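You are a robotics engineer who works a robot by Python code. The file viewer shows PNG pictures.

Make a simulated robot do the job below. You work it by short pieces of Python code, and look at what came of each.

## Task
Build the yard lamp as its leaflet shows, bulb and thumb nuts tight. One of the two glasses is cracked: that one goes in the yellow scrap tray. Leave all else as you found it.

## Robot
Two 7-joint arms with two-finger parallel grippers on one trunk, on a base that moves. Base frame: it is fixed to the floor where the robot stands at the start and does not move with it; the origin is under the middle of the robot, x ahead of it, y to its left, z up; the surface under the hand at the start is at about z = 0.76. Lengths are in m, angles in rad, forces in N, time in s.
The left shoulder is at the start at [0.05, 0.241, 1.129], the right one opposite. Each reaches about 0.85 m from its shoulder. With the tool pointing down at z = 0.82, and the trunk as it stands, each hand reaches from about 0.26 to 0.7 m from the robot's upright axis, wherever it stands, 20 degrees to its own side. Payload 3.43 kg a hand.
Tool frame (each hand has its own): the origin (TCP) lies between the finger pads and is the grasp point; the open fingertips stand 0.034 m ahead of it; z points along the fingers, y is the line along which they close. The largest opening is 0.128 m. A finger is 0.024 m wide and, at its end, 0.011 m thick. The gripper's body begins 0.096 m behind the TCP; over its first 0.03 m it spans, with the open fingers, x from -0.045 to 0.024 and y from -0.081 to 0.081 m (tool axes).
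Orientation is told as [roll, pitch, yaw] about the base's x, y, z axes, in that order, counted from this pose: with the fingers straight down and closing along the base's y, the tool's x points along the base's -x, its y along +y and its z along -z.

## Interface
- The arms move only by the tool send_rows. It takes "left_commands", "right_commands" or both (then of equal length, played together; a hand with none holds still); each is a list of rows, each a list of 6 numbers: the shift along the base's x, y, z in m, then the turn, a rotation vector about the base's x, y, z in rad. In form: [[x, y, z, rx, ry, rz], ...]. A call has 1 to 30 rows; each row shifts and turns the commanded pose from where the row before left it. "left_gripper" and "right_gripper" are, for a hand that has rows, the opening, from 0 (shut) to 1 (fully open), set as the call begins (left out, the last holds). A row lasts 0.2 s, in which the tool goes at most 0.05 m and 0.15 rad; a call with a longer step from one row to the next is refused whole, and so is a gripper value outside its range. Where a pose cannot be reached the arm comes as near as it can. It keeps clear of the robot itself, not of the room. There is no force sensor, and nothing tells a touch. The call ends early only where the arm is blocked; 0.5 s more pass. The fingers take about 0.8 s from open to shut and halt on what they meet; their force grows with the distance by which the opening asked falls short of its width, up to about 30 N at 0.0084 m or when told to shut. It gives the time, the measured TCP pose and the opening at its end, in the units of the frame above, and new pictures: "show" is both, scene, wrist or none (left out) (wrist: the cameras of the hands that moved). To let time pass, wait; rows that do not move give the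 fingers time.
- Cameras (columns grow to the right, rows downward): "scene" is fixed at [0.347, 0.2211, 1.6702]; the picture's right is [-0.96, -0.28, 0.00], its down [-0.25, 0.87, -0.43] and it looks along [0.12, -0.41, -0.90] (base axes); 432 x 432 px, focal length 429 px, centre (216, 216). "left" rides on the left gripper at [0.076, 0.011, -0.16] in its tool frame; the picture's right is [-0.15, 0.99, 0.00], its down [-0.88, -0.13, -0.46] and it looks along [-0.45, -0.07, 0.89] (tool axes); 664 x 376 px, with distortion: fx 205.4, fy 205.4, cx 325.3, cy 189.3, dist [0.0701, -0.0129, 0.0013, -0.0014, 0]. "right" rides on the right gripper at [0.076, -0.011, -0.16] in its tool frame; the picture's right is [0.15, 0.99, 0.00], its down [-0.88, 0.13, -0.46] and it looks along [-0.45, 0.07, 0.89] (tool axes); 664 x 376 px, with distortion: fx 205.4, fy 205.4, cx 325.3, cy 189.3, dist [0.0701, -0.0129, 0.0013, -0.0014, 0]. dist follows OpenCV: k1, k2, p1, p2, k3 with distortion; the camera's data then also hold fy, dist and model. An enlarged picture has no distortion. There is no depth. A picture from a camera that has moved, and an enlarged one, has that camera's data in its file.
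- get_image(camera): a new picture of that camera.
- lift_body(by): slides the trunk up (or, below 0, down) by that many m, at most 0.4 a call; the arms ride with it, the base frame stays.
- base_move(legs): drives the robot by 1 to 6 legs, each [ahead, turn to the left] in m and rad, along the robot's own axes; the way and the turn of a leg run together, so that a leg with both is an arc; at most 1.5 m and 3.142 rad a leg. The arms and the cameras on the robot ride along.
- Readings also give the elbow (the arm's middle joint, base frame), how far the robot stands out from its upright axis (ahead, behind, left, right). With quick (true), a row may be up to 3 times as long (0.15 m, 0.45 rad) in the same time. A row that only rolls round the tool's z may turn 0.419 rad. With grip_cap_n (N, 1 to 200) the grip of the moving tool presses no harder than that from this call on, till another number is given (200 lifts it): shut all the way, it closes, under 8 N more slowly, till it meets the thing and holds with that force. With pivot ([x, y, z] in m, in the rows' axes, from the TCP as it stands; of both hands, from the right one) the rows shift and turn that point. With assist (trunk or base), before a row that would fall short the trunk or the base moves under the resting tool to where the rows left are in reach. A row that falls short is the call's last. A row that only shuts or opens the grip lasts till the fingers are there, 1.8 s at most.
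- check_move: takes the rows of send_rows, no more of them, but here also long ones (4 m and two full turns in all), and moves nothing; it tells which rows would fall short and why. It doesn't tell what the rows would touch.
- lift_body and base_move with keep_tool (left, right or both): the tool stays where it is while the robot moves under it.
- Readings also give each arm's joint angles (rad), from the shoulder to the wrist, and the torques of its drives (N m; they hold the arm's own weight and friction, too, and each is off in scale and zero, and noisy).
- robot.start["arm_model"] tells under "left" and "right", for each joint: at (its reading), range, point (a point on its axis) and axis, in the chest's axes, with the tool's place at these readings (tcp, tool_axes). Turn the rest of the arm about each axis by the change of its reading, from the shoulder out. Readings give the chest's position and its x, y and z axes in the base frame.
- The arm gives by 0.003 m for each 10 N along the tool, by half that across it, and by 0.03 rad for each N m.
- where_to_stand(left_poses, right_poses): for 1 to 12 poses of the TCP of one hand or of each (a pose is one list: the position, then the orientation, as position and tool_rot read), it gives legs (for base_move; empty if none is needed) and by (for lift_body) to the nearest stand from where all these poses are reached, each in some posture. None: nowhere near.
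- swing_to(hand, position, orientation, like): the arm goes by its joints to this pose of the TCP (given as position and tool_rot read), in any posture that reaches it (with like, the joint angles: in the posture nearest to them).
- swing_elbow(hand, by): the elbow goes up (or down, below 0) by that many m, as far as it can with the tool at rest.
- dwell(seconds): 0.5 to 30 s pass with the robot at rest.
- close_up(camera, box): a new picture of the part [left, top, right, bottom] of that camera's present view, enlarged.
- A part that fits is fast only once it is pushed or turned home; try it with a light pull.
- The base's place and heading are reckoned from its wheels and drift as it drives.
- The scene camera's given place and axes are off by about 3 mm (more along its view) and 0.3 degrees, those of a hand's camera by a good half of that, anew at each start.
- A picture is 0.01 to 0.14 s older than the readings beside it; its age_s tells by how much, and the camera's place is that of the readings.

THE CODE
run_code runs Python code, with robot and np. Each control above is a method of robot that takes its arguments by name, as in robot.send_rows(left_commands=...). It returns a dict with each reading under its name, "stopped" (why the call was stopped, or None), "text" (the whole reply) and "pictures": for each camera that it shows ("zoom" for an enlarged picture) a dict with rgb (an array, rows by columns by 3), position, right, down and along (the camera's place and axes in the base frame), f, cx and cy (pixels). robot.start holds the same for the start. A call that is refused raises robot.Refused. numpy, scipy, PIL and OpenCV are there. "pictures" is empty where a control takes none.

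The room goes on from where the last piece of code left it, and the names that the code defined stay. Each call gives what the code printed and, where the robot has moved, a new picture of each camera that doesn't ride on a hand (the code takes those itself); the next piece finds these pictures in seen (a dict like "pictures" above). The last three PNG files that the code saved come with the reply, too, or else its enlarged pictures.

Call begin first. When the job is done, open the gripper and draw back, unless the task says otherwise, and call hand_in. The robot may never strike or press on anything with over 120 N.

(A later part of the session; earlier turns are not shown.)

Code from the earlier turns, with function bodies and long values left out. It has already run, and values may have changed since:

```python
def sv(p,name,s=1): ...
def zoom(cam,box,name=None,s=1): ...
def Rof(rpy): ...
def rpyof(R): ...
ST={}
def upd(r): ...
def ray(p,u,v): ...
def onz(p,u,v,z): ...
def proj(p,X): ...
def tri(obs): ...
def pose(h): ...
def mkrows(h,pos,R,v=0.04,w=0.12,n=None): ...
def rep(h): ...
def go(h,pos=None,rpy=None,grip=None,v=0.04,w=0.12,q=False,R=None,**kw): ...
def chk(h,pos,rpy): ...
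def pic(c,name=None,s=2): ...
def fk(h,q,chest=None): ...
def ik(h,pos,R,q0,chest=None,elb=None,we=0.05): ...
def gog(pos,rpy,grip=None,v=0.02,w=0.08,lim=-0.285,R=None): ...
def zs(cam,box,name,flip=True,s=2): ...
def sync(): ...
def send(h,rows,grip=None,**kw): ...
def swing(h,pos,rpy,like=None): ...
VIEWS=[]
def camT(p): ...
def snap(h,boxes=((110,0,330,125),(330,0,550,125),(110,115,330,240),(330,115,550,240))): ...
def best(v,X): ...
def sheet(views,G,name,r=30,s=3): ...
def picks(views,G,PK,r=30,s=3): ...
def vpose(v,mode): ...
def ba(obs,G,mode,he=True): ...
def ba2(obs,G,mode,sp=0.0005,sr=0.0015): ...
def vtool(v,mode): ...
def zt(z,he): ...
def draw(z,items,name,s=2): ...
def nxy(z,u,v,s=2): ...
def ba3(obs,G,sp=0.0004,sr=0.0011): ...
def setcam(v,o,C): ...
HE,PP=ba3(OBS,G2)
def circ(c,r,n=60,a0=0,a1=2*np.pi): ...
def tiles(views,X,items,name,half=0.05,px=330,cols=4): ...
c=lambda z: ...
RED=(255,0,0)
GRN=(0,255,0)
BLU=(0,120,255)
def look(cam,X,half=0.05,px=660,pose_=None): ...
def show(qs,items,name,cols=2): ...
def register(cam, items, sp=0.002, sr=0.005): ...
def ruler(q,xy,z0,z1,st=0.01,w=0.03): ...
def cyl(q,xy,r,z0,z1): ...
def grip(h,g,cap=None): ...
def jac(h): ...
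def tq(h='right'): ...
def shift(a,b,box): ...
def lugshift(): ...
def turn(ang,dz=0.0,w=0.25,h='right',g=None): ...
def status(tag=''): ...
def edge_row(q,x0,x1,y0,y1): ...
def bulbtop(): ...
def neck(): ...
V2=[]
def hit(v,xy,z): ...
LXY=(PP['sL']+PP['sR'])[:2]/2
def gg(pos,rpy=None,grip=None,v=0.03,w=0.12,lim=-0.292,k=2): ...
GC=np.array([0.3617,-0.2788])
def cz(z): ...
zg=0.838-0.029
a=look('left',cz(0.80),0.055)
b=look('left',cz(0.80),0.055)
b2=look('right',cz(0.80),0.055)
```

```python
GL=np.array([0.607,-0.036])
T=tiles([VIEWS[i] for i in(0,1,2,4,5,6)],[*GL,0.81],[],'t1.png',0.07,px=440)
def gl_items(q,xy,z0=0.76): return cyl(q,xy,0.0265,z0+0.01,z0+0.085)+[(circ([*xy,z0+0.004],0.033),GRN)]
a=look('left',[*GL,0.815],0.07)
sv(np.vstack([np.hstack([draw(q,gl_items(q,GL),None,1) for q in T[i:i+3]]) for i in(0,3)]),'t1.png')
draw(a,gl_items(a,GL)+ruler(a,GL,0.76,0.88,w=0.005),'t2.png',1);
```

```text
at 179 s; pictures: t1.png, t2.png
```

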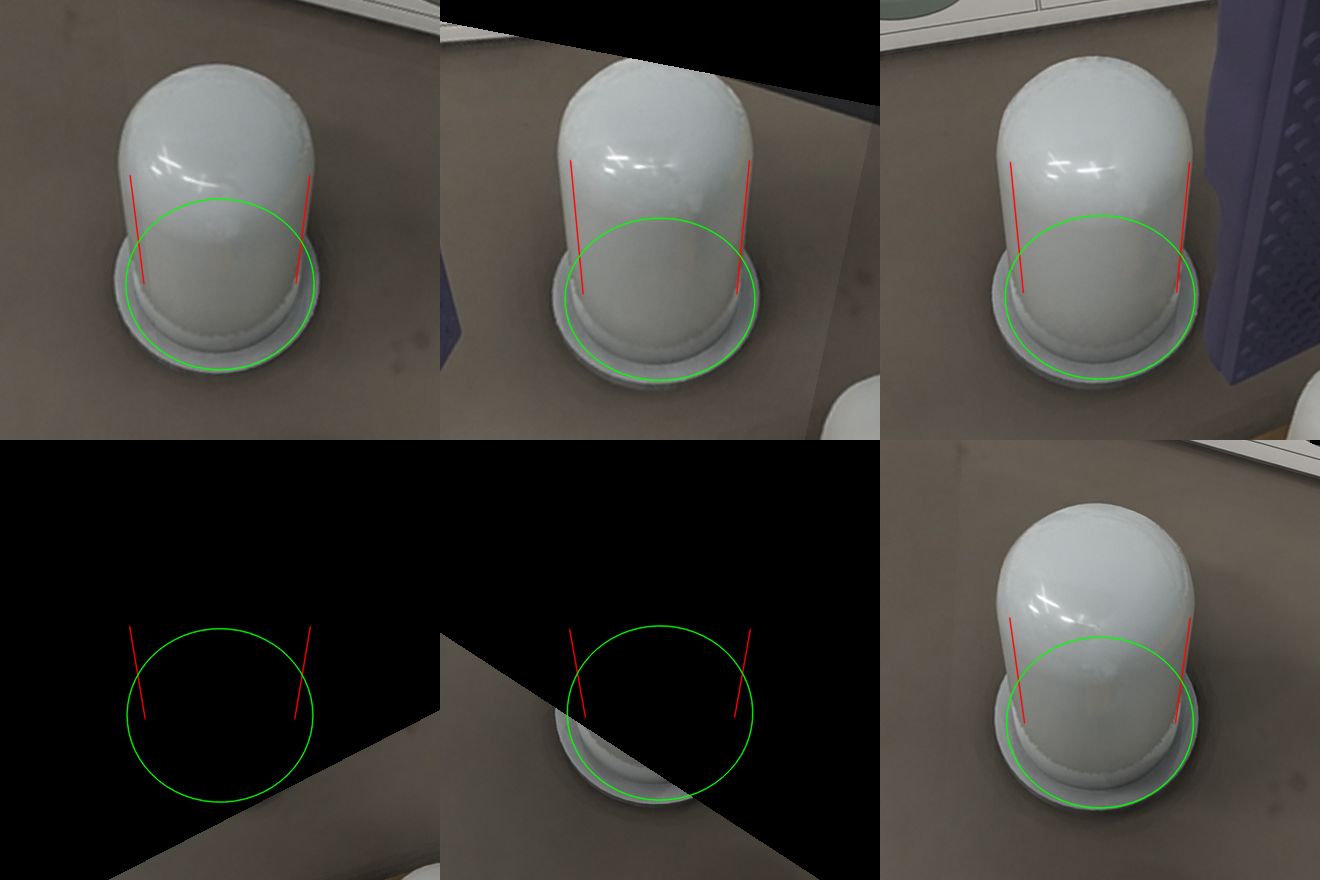

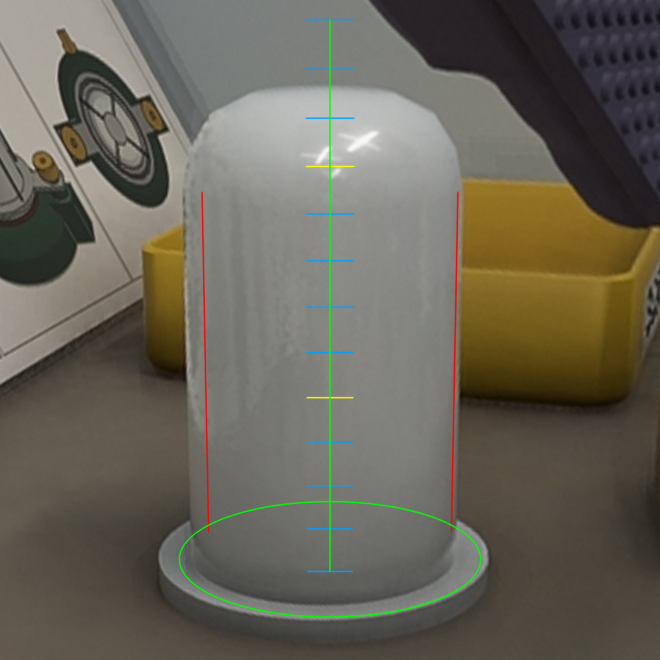

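```python
GL=np.array([0.608,-0.035])
go('right',[*GL,0.96],[0,0,-0.2],grip=0.65)
go('right',[*GL,0.852],v=0.02)
def gl_items(q,xy,z0=0.76): return cyl(q,xy,0.0288,z0+0.01,z0+0.085)+[(circ([*xy,z0+0.004],0.036),GRN)]
a=look('left',[*GL,0.815],0.07);b=look('right',[*GL,0.815],0.07)
sv(np.hstack([draw(q,gl_items(q,GL),None,1) for q in(a,b)]),'t1.png')
```

```text
right pos [ 0.607  -0.0365  0.9603] rot [ 0.003  0.001 -0.197] w 0.0826 q [1.74, 0.148, -1.689, 0.812, -1.384, 1.618, -2.672] t 182.1
right pos [ 0.6081 -0.0356  0.8514] rot [ 0.004  0.001 -0.199] w 0.0826 q [1.567, 0.157, -1.738, 0.838, -1.457, 1.443, -2.655] t 183.7
at 184 s; pictures: scene, t1.png
```

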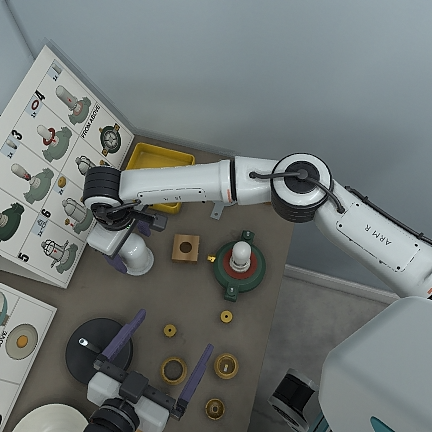

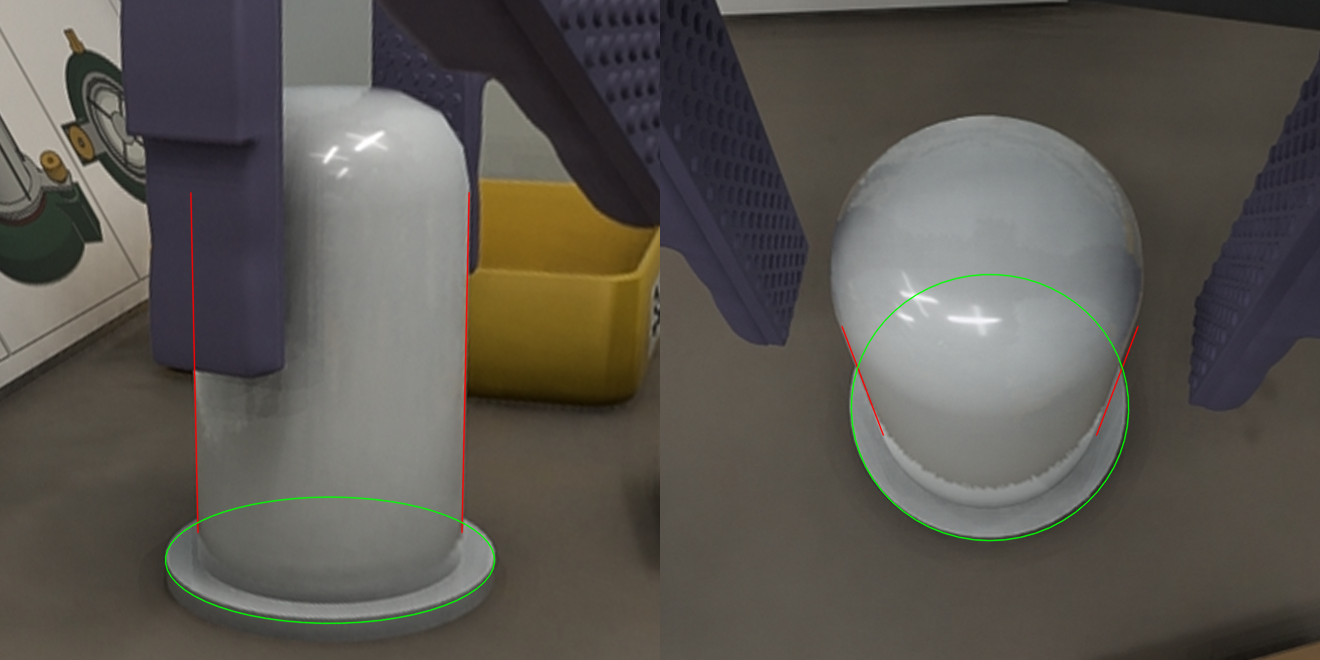

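```python
go('right',[0.608,-0.0346,0.852],q=True)
print(grip('right',0,20));send('right',[[0]*6]*2);print(ST['right_width'])
go('right',[0.608,-0.0346,0.875],v=0.008,q=True)
a0=look('left',[*GL,0.83],0.07,440)
go('right',[0.606,-0.035,1.0],v=0.025)
gg([*LXY,1.0],[0,0,-0.2],v=0.025)
z0=1.0-0.092
a=look('left',cz(0.905),0.055);b=look('right',cz(0.92),0.06)
sv(np.hstack([draw(q,gl_items(q,LXY,z0)+[([cz(0.8),cz(0.9)],BLU)],None,1) for q in(a,b)]),'t1.png');print(ST['right_width'])
```

```text
0.0573
0.0571
right pos [ 0.6063 -0.0355  1.    ] rot [ 0.003 -0.001 -0.197] w 0.0571 q [1.794, 0.136, -1.649, 0.78, -1.381, 1.691, -2.683] t 189.1
right pos [ 0.383  -0.0813  0.9989] rot [ 0.001 -0.002 -0.201] w 0.0571 q [1.904, 0.904, -1.634, 1.936, -1.306, 1.681, -2.288] t 193.3
 elbow min y -0.247
0.0571
at 193 s; pictures: scene, t1.png
```

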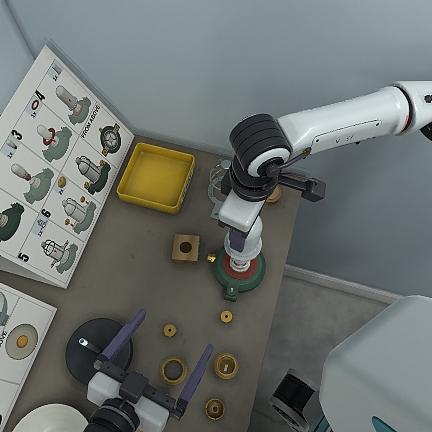

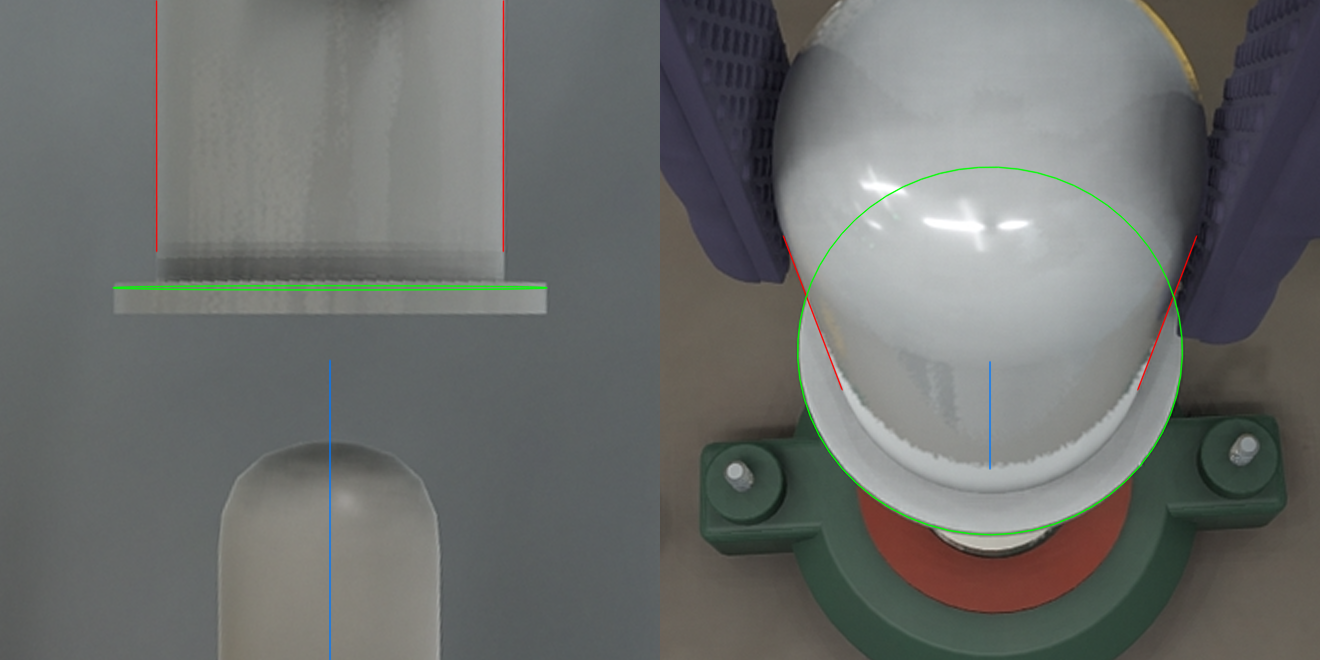

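```python
go('right',[*LXY,0.91],v=0.012,q=True)
go('right',[*LXY,0.8895],v=0.005);print(tq())
a=look('left',cz(0.80),0.05);b=look('right',cz(0.80),0.075)
sv(np.hstack([draw(q,[(circ(cz(0.8025),0.036),GRN),([PP['sL']],RED),([PP['sR']],RED)],None,1) for q in(a,b)]),'t1.png')
```

```text
right pos [ 0.3847 -0.0829  0.888 ] rot [ 0.001  0.    -0.201] w 0.0571 q [1.719, 0.925, -1.761, 1.993, -1.518, 1.466, -2.271] t 196.5
[13.28  0.4   7.43 -0.54 -0.22 -0.07 -0.06]
at 197 s; pictures: scene, t1.png
```

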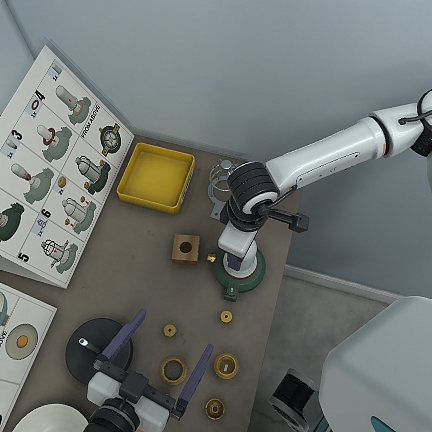

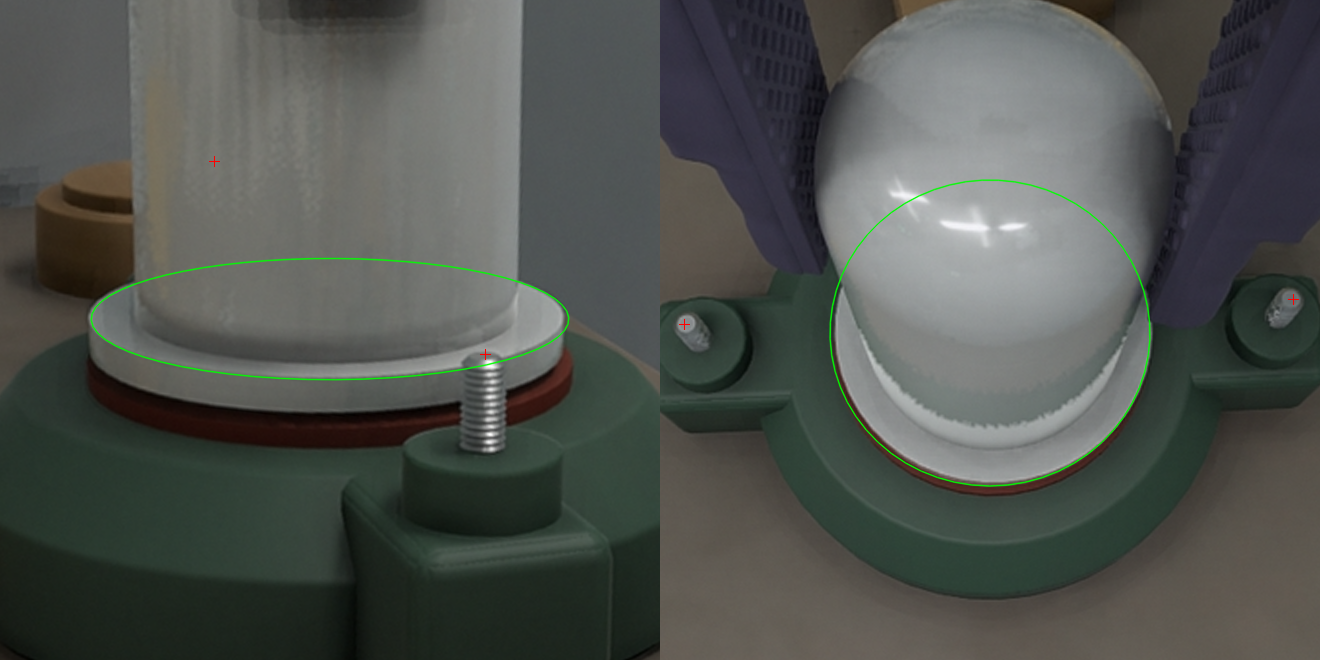

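```python
go('right',[LXY[0]-0.0001,LXY[1]+0.0004,0.8866],v=0.0015);print(tq())
grip('right',0.65)
go('right',[*LXY,0.975],v=0.02)
a=look('left',cz(0.80),0.05);b=look('right',cz(0.80),0.075)
sv(np.hstack([draw(q,[(circ(cz(0.7998),0.036),GRN),([PP['sL']],RED),([PP['sR']],RED)],None,1) for q in(a,b)]),'t1.png')
CG=np.array([0.4669,-0.259])
T=tiles([VIEWS[i] for i in(0,4,11)]+V2,[*CG,0.82],[(circ([*CG,0.7637],0.042),GRN),(circ([*CG,0.888],0.01),RED)],'t2.png',0.08,px=440,cols=3)
a=look('left',[*CG,0.825],0.075);draw(a,ruler(a,CG,0.76,0.9,w=0.005),'t3.png',1);
```

```text
right pos [ 0.3843 -0.0816  0.8875] rot [ 0.001 -0.002 -0.201] w 0.0571 q [1.714, 0.923, -1.763, 1.995, -1.524, 1.463, -2.267] t 197.1
[12.45  0.54  7.16 -0.67 -0.2  -0.34 -0.05]
right pos [ 0.3855 -0.0825  0.9761] rot [ 0.003 -0.002 -0.201] w 0.0833 q [1.887, 0.915, -1.677, 1.953, -1.339, 1.63, -2.293] t 199.3
at 199 s; pictures: scene, t1.png, t2.png, t3.png
```

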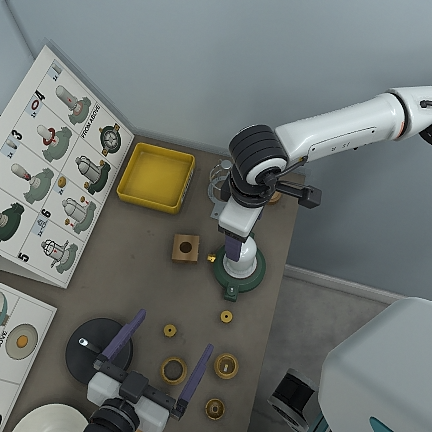

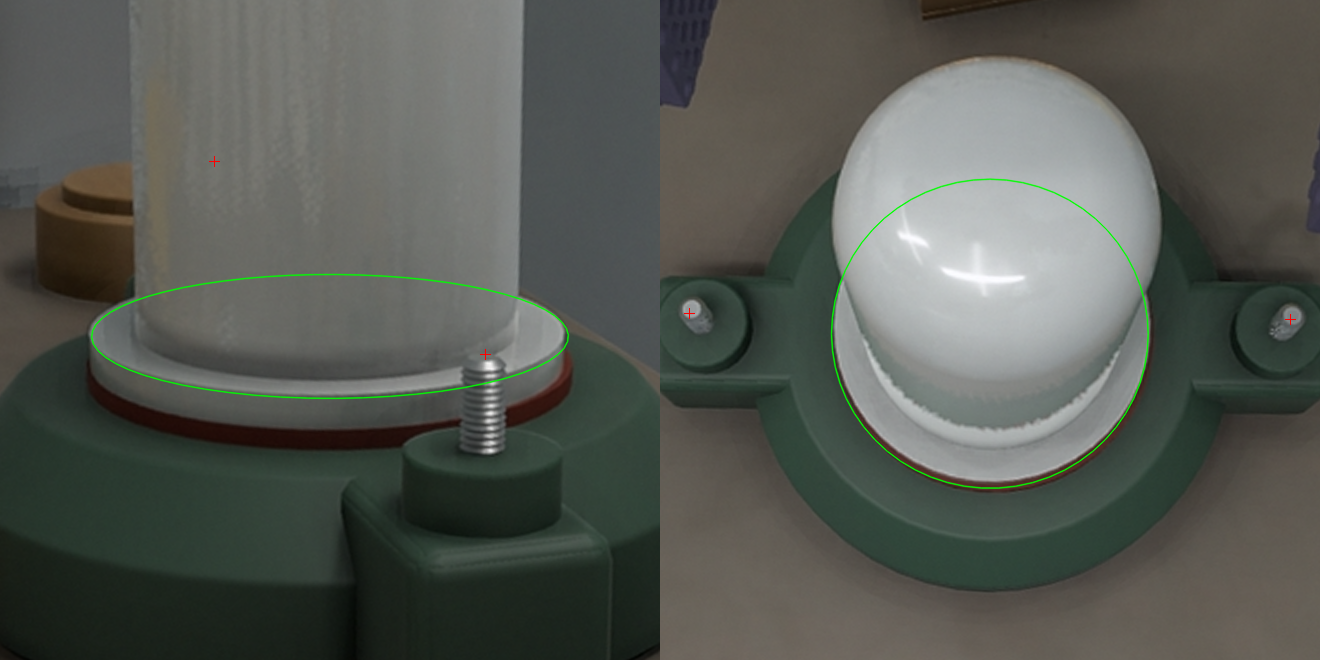

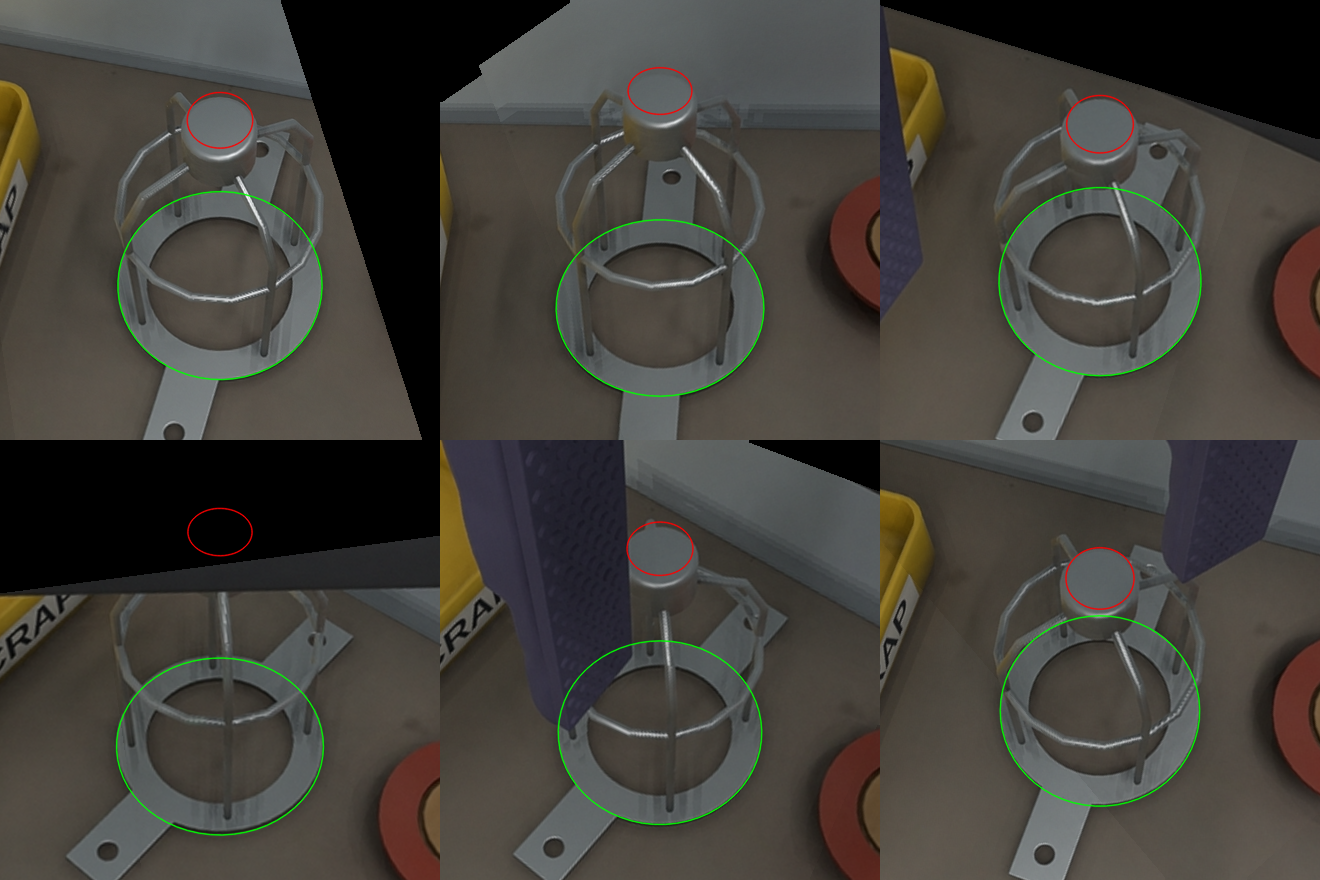

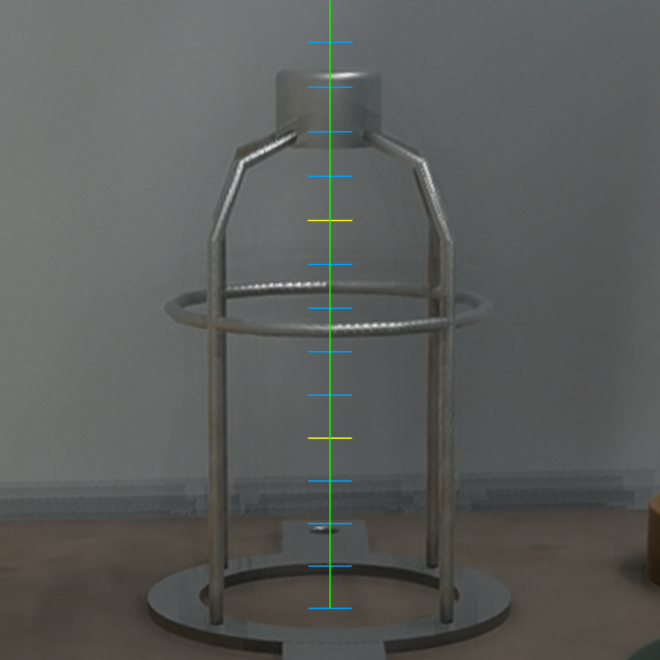

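```python
T=tiles([V2[1],V2[2],VIEWS[4]],[0.40,-0.36,0.76],[([[0.3,y,0.76],[0.5,y,0.76]],col) for y,col in((-0.35,GRN),(-0.36,RED),(-0.37,BLU),(-0.38,(255,255,0)))],'t2.png',0.07,px=440,cols=3)
T=tiles([VIEWS[0],VIEWS[4],VIEWS[11],V2[0]],[0.4632,-0.3245,0.7637],[(circ([0.4632,-0.3245,0.7637],0.0037),RED)],'t1.png',0.015,px=330)
```

```text
at 199 s; pictures: t2.png, t1.png
```

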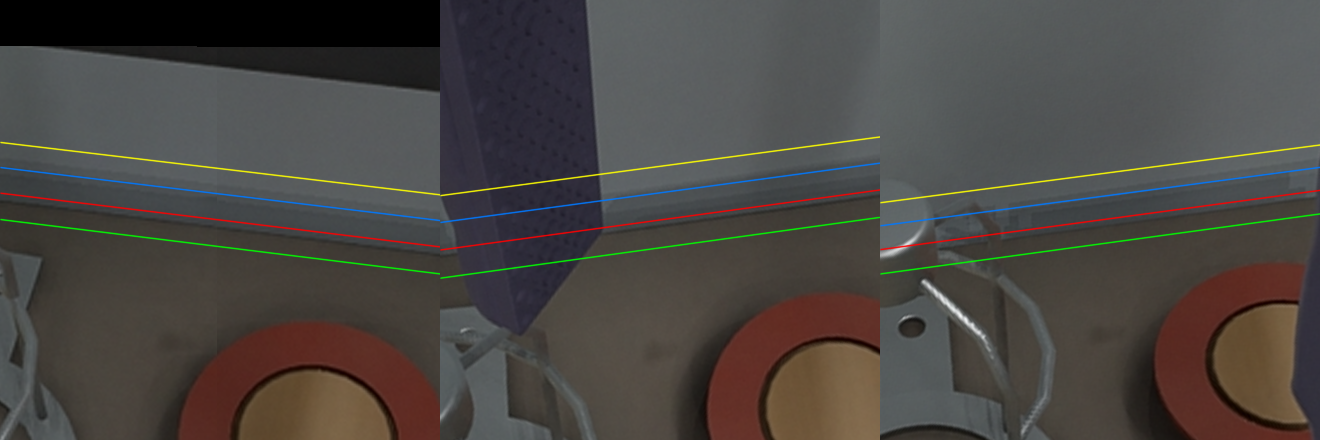

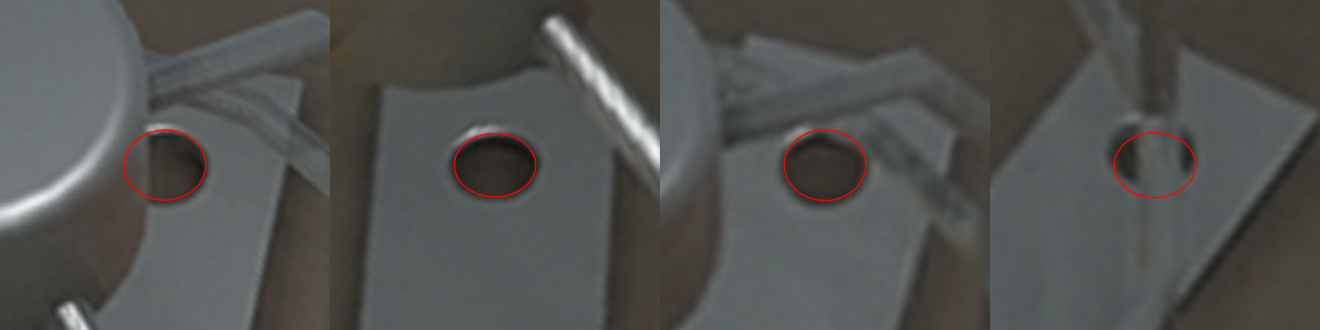

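```python
CG=np.array([0.4669,-0.2589]);YC=-np.pi-0.0563
go('right',[0.42,-0.11,0.975],[0,0,-1.7],grip=0.3,q=True)
go('right',[0.45,-0.15,0.975],[0,0,YC])
gg([*CG,0.95],v=0.02)
gg([*CG,0.9055],v=0.012)
a=look('left',[*CG,0.875],0.04);b=look('right',[*CG,0.86],0.055)
show([a,b],[(circ([*CG,0.8835],0.012),GRN)],'t1.png')
```

```text
right pos [ 0.4493 -0.151   0.9749] rot [0.001 0.001 3.084] w 0.0382 q [1.948, 0.806, -1.857, 1.576, -1.312, 1.562, 0.403] t 205.7
right pos [ 0.4644 -0.2605  0.9508] rot [-0.002  0.001  3.086] w 0.0382 q [1.871, 0.803, -1.899, 1.21, -1.337, 1.545, 0.038] t 208.3
 elbow min y -0.2373
right pos [ 0.4652 -0.2605  0.9062] rot [0.    0.001 3.086] w 0.0382 q [1.792, 0.813, -1.909, 1.23, -1.367, 1.457, 0.051] t 209.8
 elbow min y -0.2371
at 210 s; pictures: scene, t1.png
```

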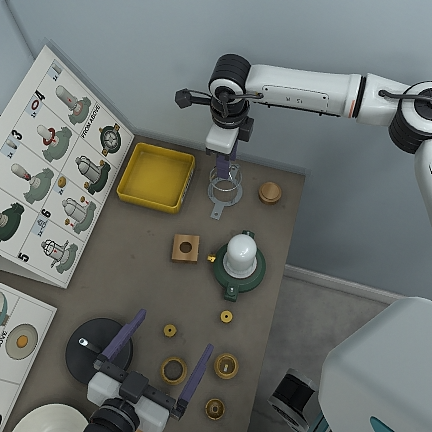

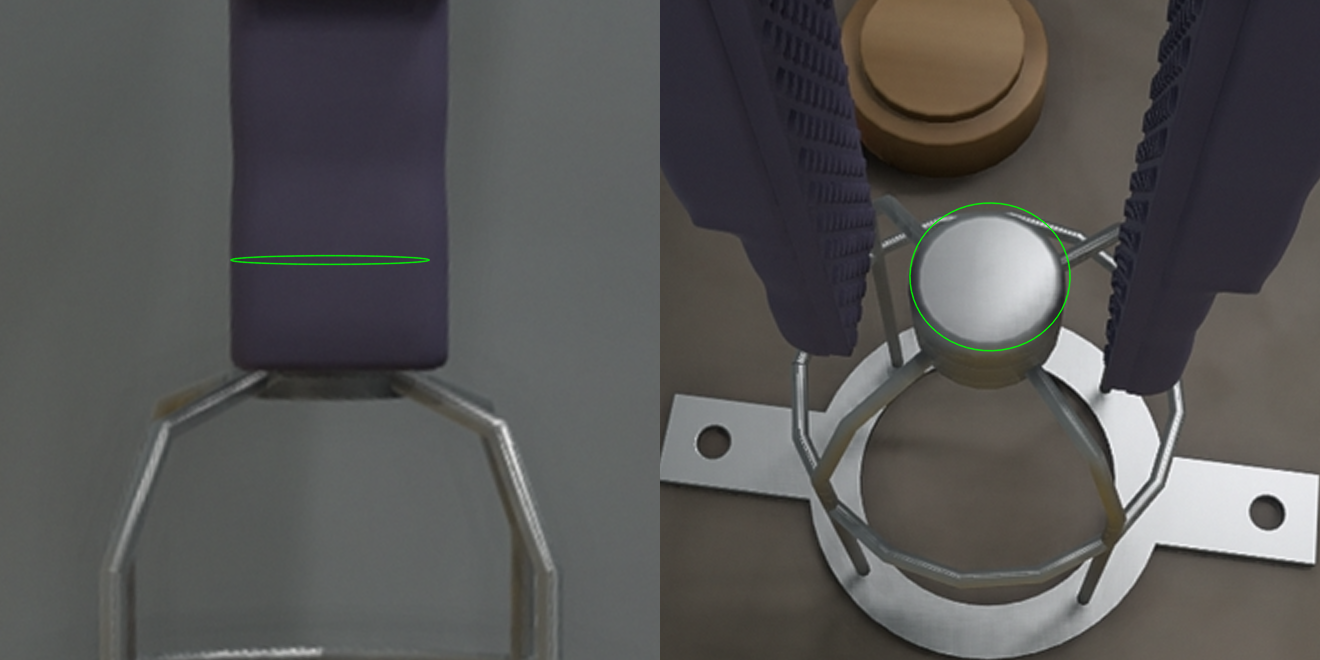

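```python
CGg=CG+[0.001,0.0]
go('right',[*CGg,0.906],q=True)
print(grip('right',0,25));send('right',[[0]*6]*2);print(ST['right_width'])
gg([*CGg,0.92],v=0.005)
a=look('left',[*CG,0.84],0.075);b=look('right',[*CG,0.80],0.085)
show([a,b],[(circ([*CG,0.7777],0.042),GRN),([[*CG,0.76],[*CG,0.9]],BLU)],'t1.png');print(ST['right_width'])
chk('right',[*CGg,1.06],[0,0,YC])
```

```text
0.0231
0.023
right pos [ 0.4671 -0.2595  0.9197] rot [0.    0.001 3.086] w 0.023 q [1.817, 0.808, -1.899, 1.222, -1.36, 1.491, 0.047] t 213.2
 elbow min y -0.2386
0.023
every row is in reach
at 213 s; pictures: scene, t1.png
```

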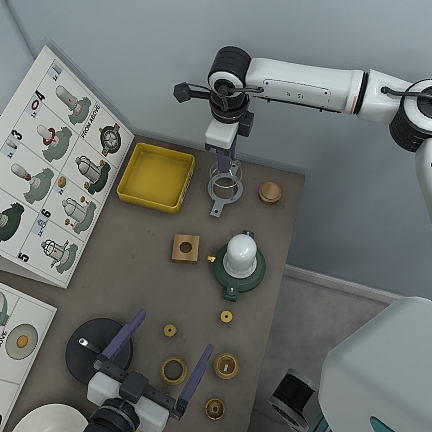

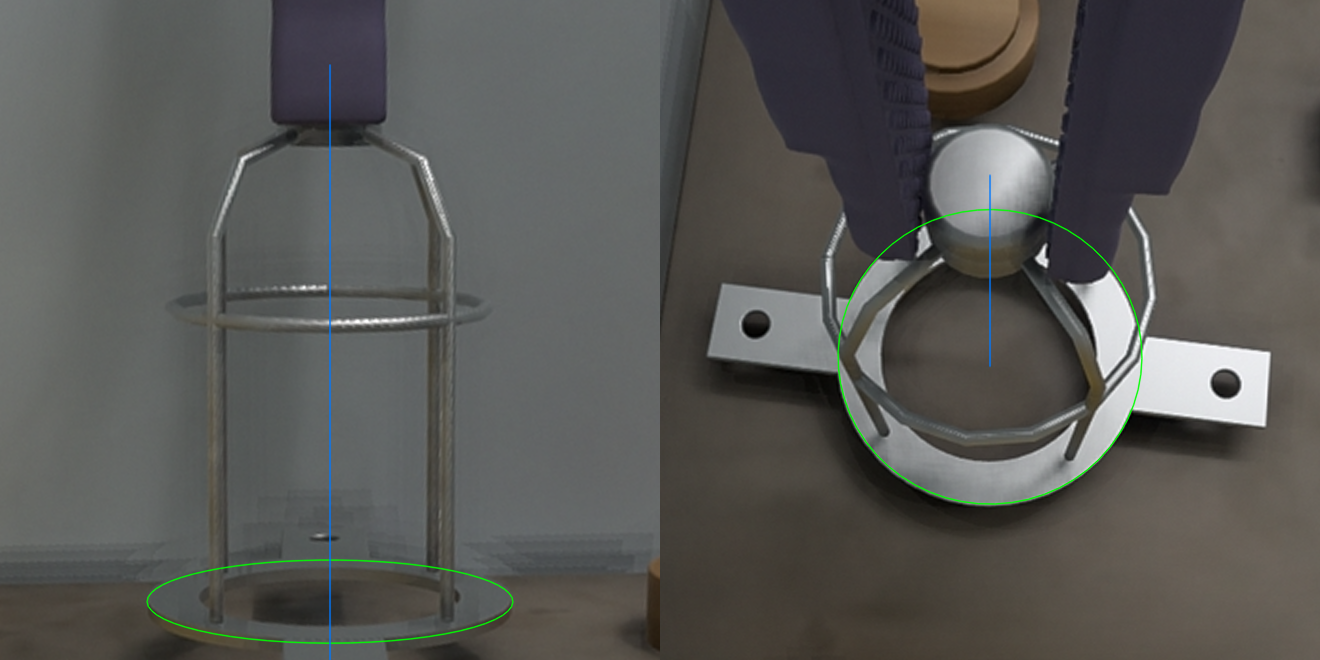

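```python
gg([0.468,-0.24,0.96],v=0.02)
gg([0.468,-0.22,1.06],v=0.025)
YL=-np.pi-0.0068
gg([*LXY,1.06],[0,0,YL],v=0.02)
gg([*LXY,1.052],v=0.02)
def cage_items(ztop):
    return [(circ(cz(ztop),0.042),GRN)]+[(circ([*PP[k][:2],ztop],0.0037),GRN) for k in('sL','sR')]+[([PP[k]],RED) for k in('sL','sR')]
zt_=1.052-0.906+0.7637
a=look('left',cz(0.90),0.06);b=look('right',cz(0.89),0.085)
show([a,b],cage_items(zt_),'t1.png')
```

```text
right pos [ 0.4665 -0.2415  0.9602] rot [0.    0.001 3.086] w 0.023 q [1.904, 0.796, -1.906, 1.264, -1.323, 1.553, 0.098] t 214.8
 elbow min y -0.2366
right pos [ 0.4668 -0.2207  1.06  ] rot [0.    0.003 3.086] w 0.023 q [2.046, 0.726, -1.833, 1.19, -1.267, 1.756, 0.115] t 217.0
 elbow min y -0.2292
right pos [ 0.3839 -0.081   1.06  ] rot [0.004 0.003 3.136] w 0.023 q [2.152, 0.855, -1.766, 1.848, -1.145, 1.707, 0.606] t 220.9
 elbow min y -0.2353
right pos [ 0.3851 -0.0834  1.053 ] rot [0.002 0.002 3.136] w 0.023 q [2.138, 0.859, -1.772, 1.859, -1.157, 1.693, 0.607] t 221.4
 elbow min y -0.2358
at 221 s; pictures: scene, t1.png
```

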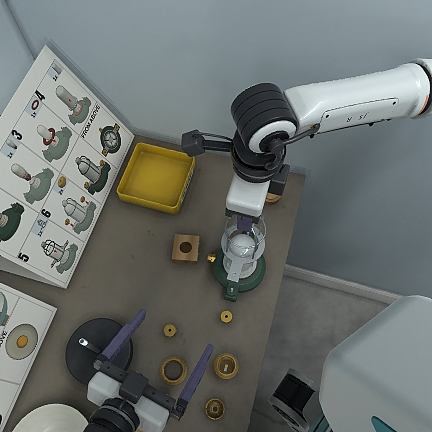

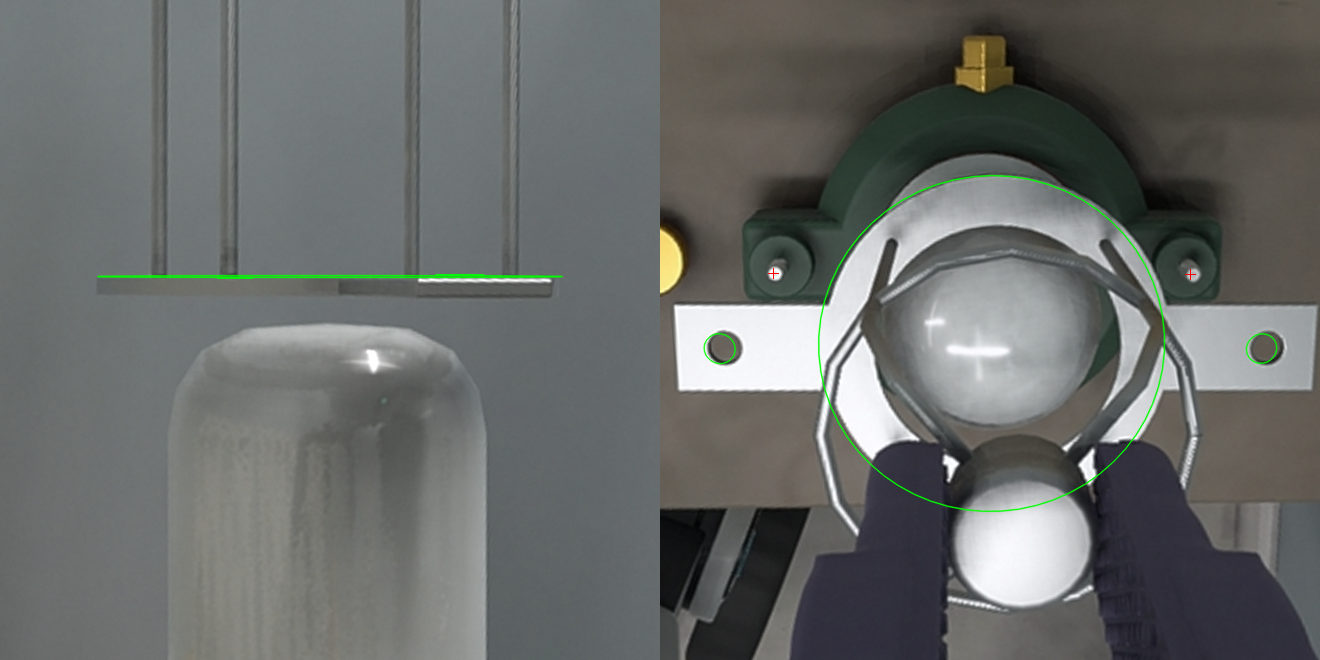

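```python
CX=LXY+[0.0002,0.0006]
go('right',[*CX,1.03],v=0.006,q=True)
go('right',[*CX,0.962],v=0.008);print(tq())
zt_=0.962-0.906+0.7637
a=look('left',cz(0.815),0.05);b=look('right',cz(0.815),0.085)
c1=look('right',PP['sL']+[0,0,0.003],0.012,440);c2=look('right',PP['sR']+[0,0,0.003],0.012,440);c3=look('left',PP['sL']+[0,0,0.003],0.016,440)
show([a,b],[],'t1.png');show([c1,c2,c3],cage_items(zt_),'t2.png',3)
```

```text
right pos [ 0.3832 -0.0822  0.9613] rot [0.002 0.002 3.136] w 0.023 q [2.0, 0.901, -1.866, 1.974, -1.312, 1.511, 0.648] t 224.7
[12.51 -0.09  7.02 -1.33 -0.32 -0.17 -0.05]
at 225 s; pictures: scene, t1.png, t2.png
```

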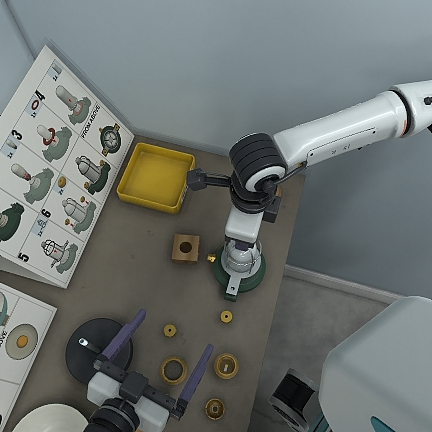

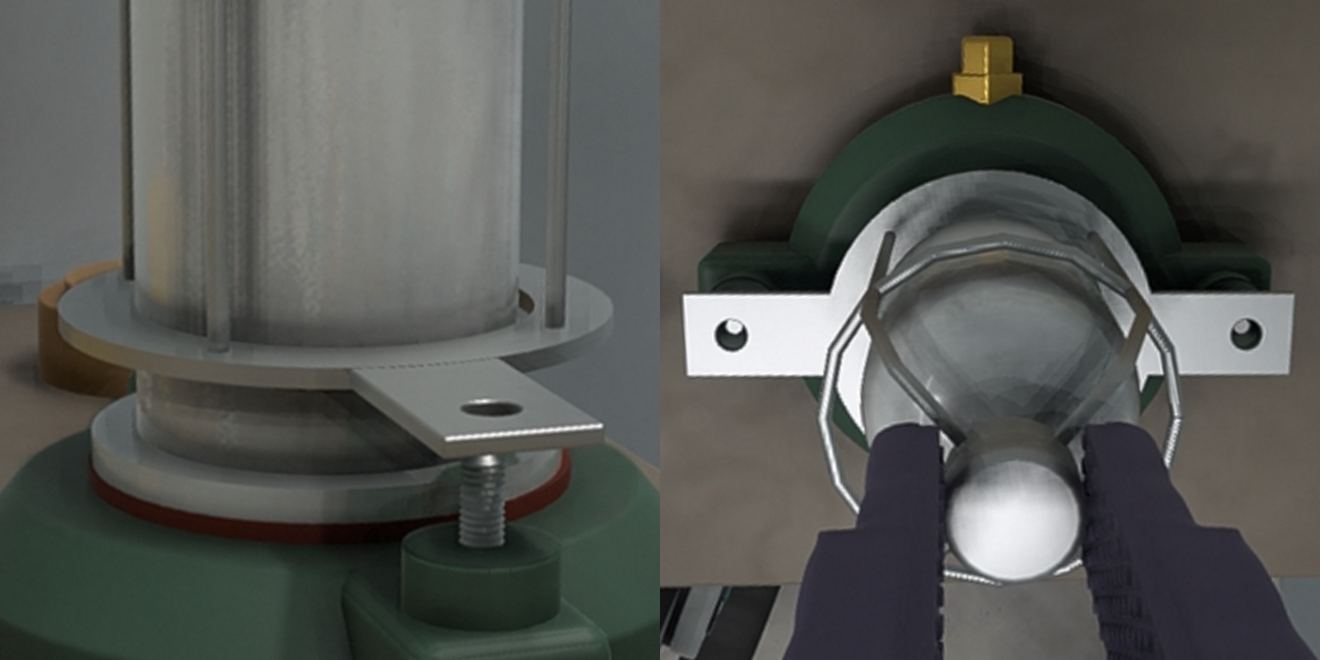

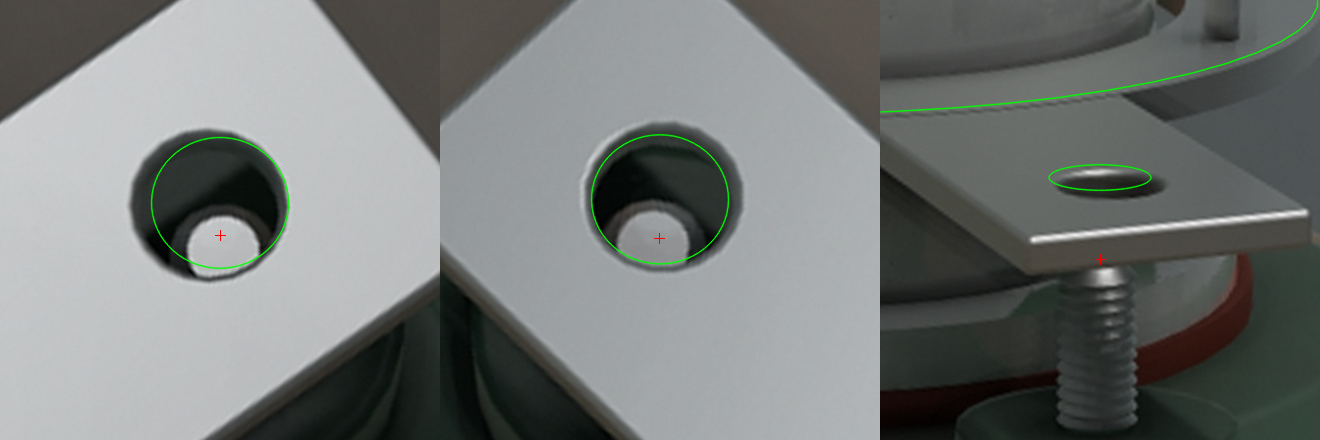

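```python
CX=CX+[0.00085,0]
go('right',[*CX,0.961],q=True)
go('right',[*CX,0.953],v=0.002);print(tq())
a0=look('left',cz(0.81),0.05)
go('right',[*CX,0.9455],v=0.002);print(tq())
a=look('left',cz(0.81),0.05);b=look('right',cz(0.805),0.085)
show([a0,a],[],'t1.png');show([b],[],'t2.png')
```

```text
right pos [ 0.3858 -0.0827  0.9524] rot [0.002 0.002 3.134] w 0.023 q [2.007, 0.89, -1.902, 1.972, -1.319, 1.482, 0.646] t 226.3
[12.99 -1.19  7.01 -1.48 -0.28 -0.16  0.05]
right pos [ 0.3854 -0.0807  0.9457] rot [0.    0.001 3.137] w 0.023 q [1.991, 0.892, -1.906, 1.974, -1.332, 1.468, 0.646] t 227.4
[11.52 -1.17  5.86 -1.21 -0.31 -0.12  0.04]
at 227 s; pictures: scene, t1.png, t2.png
```

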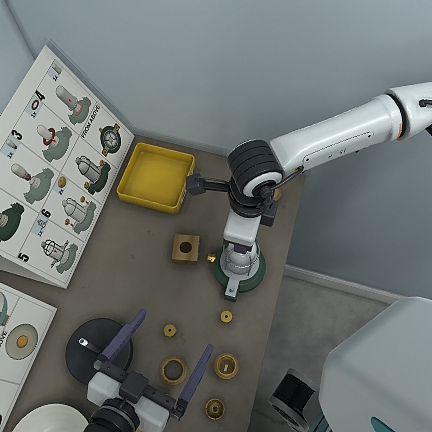

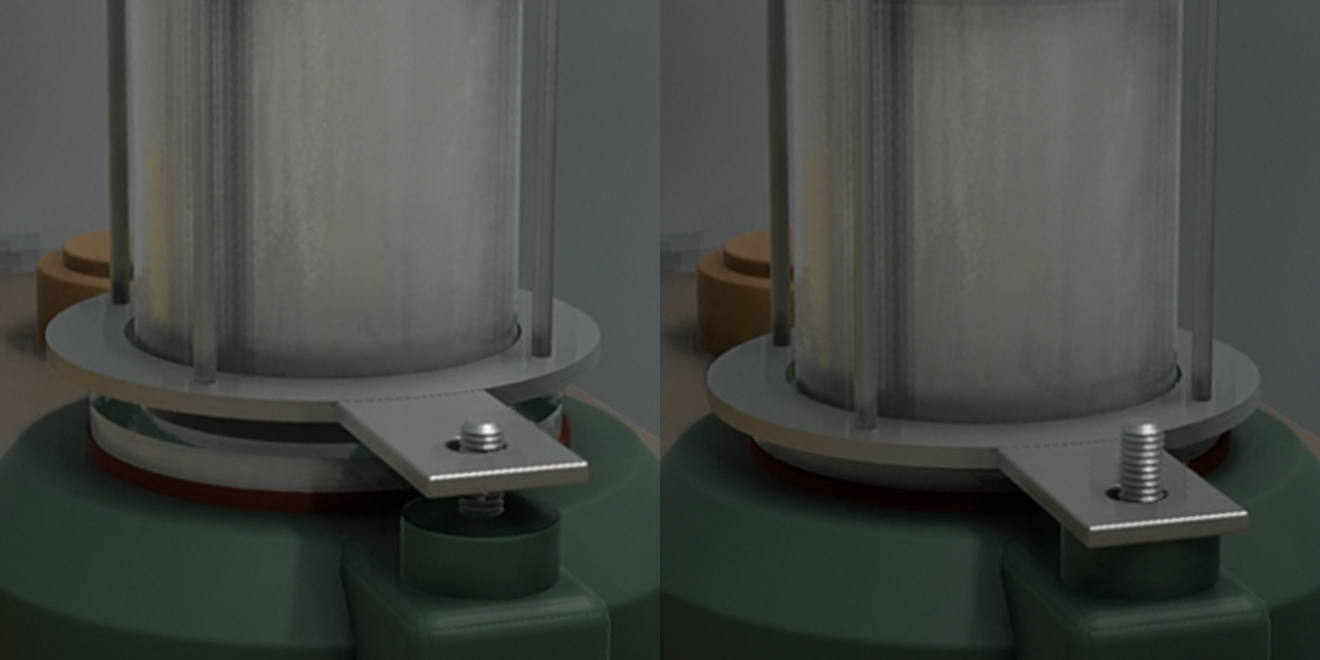

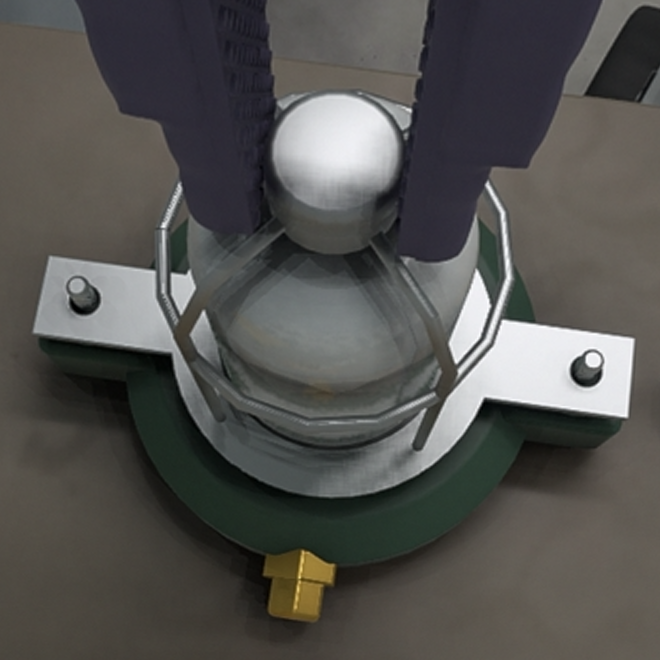

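```python
grip('right',0.3)
go('right',[*CX,0.99],v=0.015)
a=look('left',cz(0.845),0.09);b=look('right',cz(0.86),0.08)
sv(np.hstack([draw(a,ruler(a,LXY,0.79,0.93,w=0.005),None,1),draw(b,[(circ(cz(0.870),0.0385),GRN),([PP['sL']],RED),([PP['sR']],RED)],None,1)]),'t1.png')
FP=np.array([0.49,0.0])
go('right',[*FP,0.99],[0,0,-1.6],grip=0.2)
go('right',[*FP,0.85],v=0.03)
a=look('left',[*FP,0.875],0.066)
go('right',[*FP,0.85],[0,0,-0.03],q=True)
b=look('left',[*FP,0.875],0.066)
sv(np.hstack([draw(q,ruler(q,FP,0.816,0.946,w=0.003),None,1) for q in(a,b)]),'t2.png')
```

```text
right pos [ 0.385  -0.0813  0.9887] rot [0.    0.001 3.137] w 0.0388 q [2.056, 0.888, -1.848, 1.943, -1.253, 1.56, 0.63] t 229.2
right pos [ 0.4897 -0.0014  0.9892] rot [-0.002  0.002 -1.598] w 0.0258 q [1.885, 0.475, -1.698, 1.564, -1.292, 1.593, -0.853] t 232.2
right pos [0.4882 0.0006 0.8497] rot [ 0.     0.002 -1.605] w 0.0258 q [1.662, 0.475, -1.831, 1.607, -1.494, 1.351, -0.81] t 233.8
at 237 s; pictures: scene, t1.png, t2.png
```

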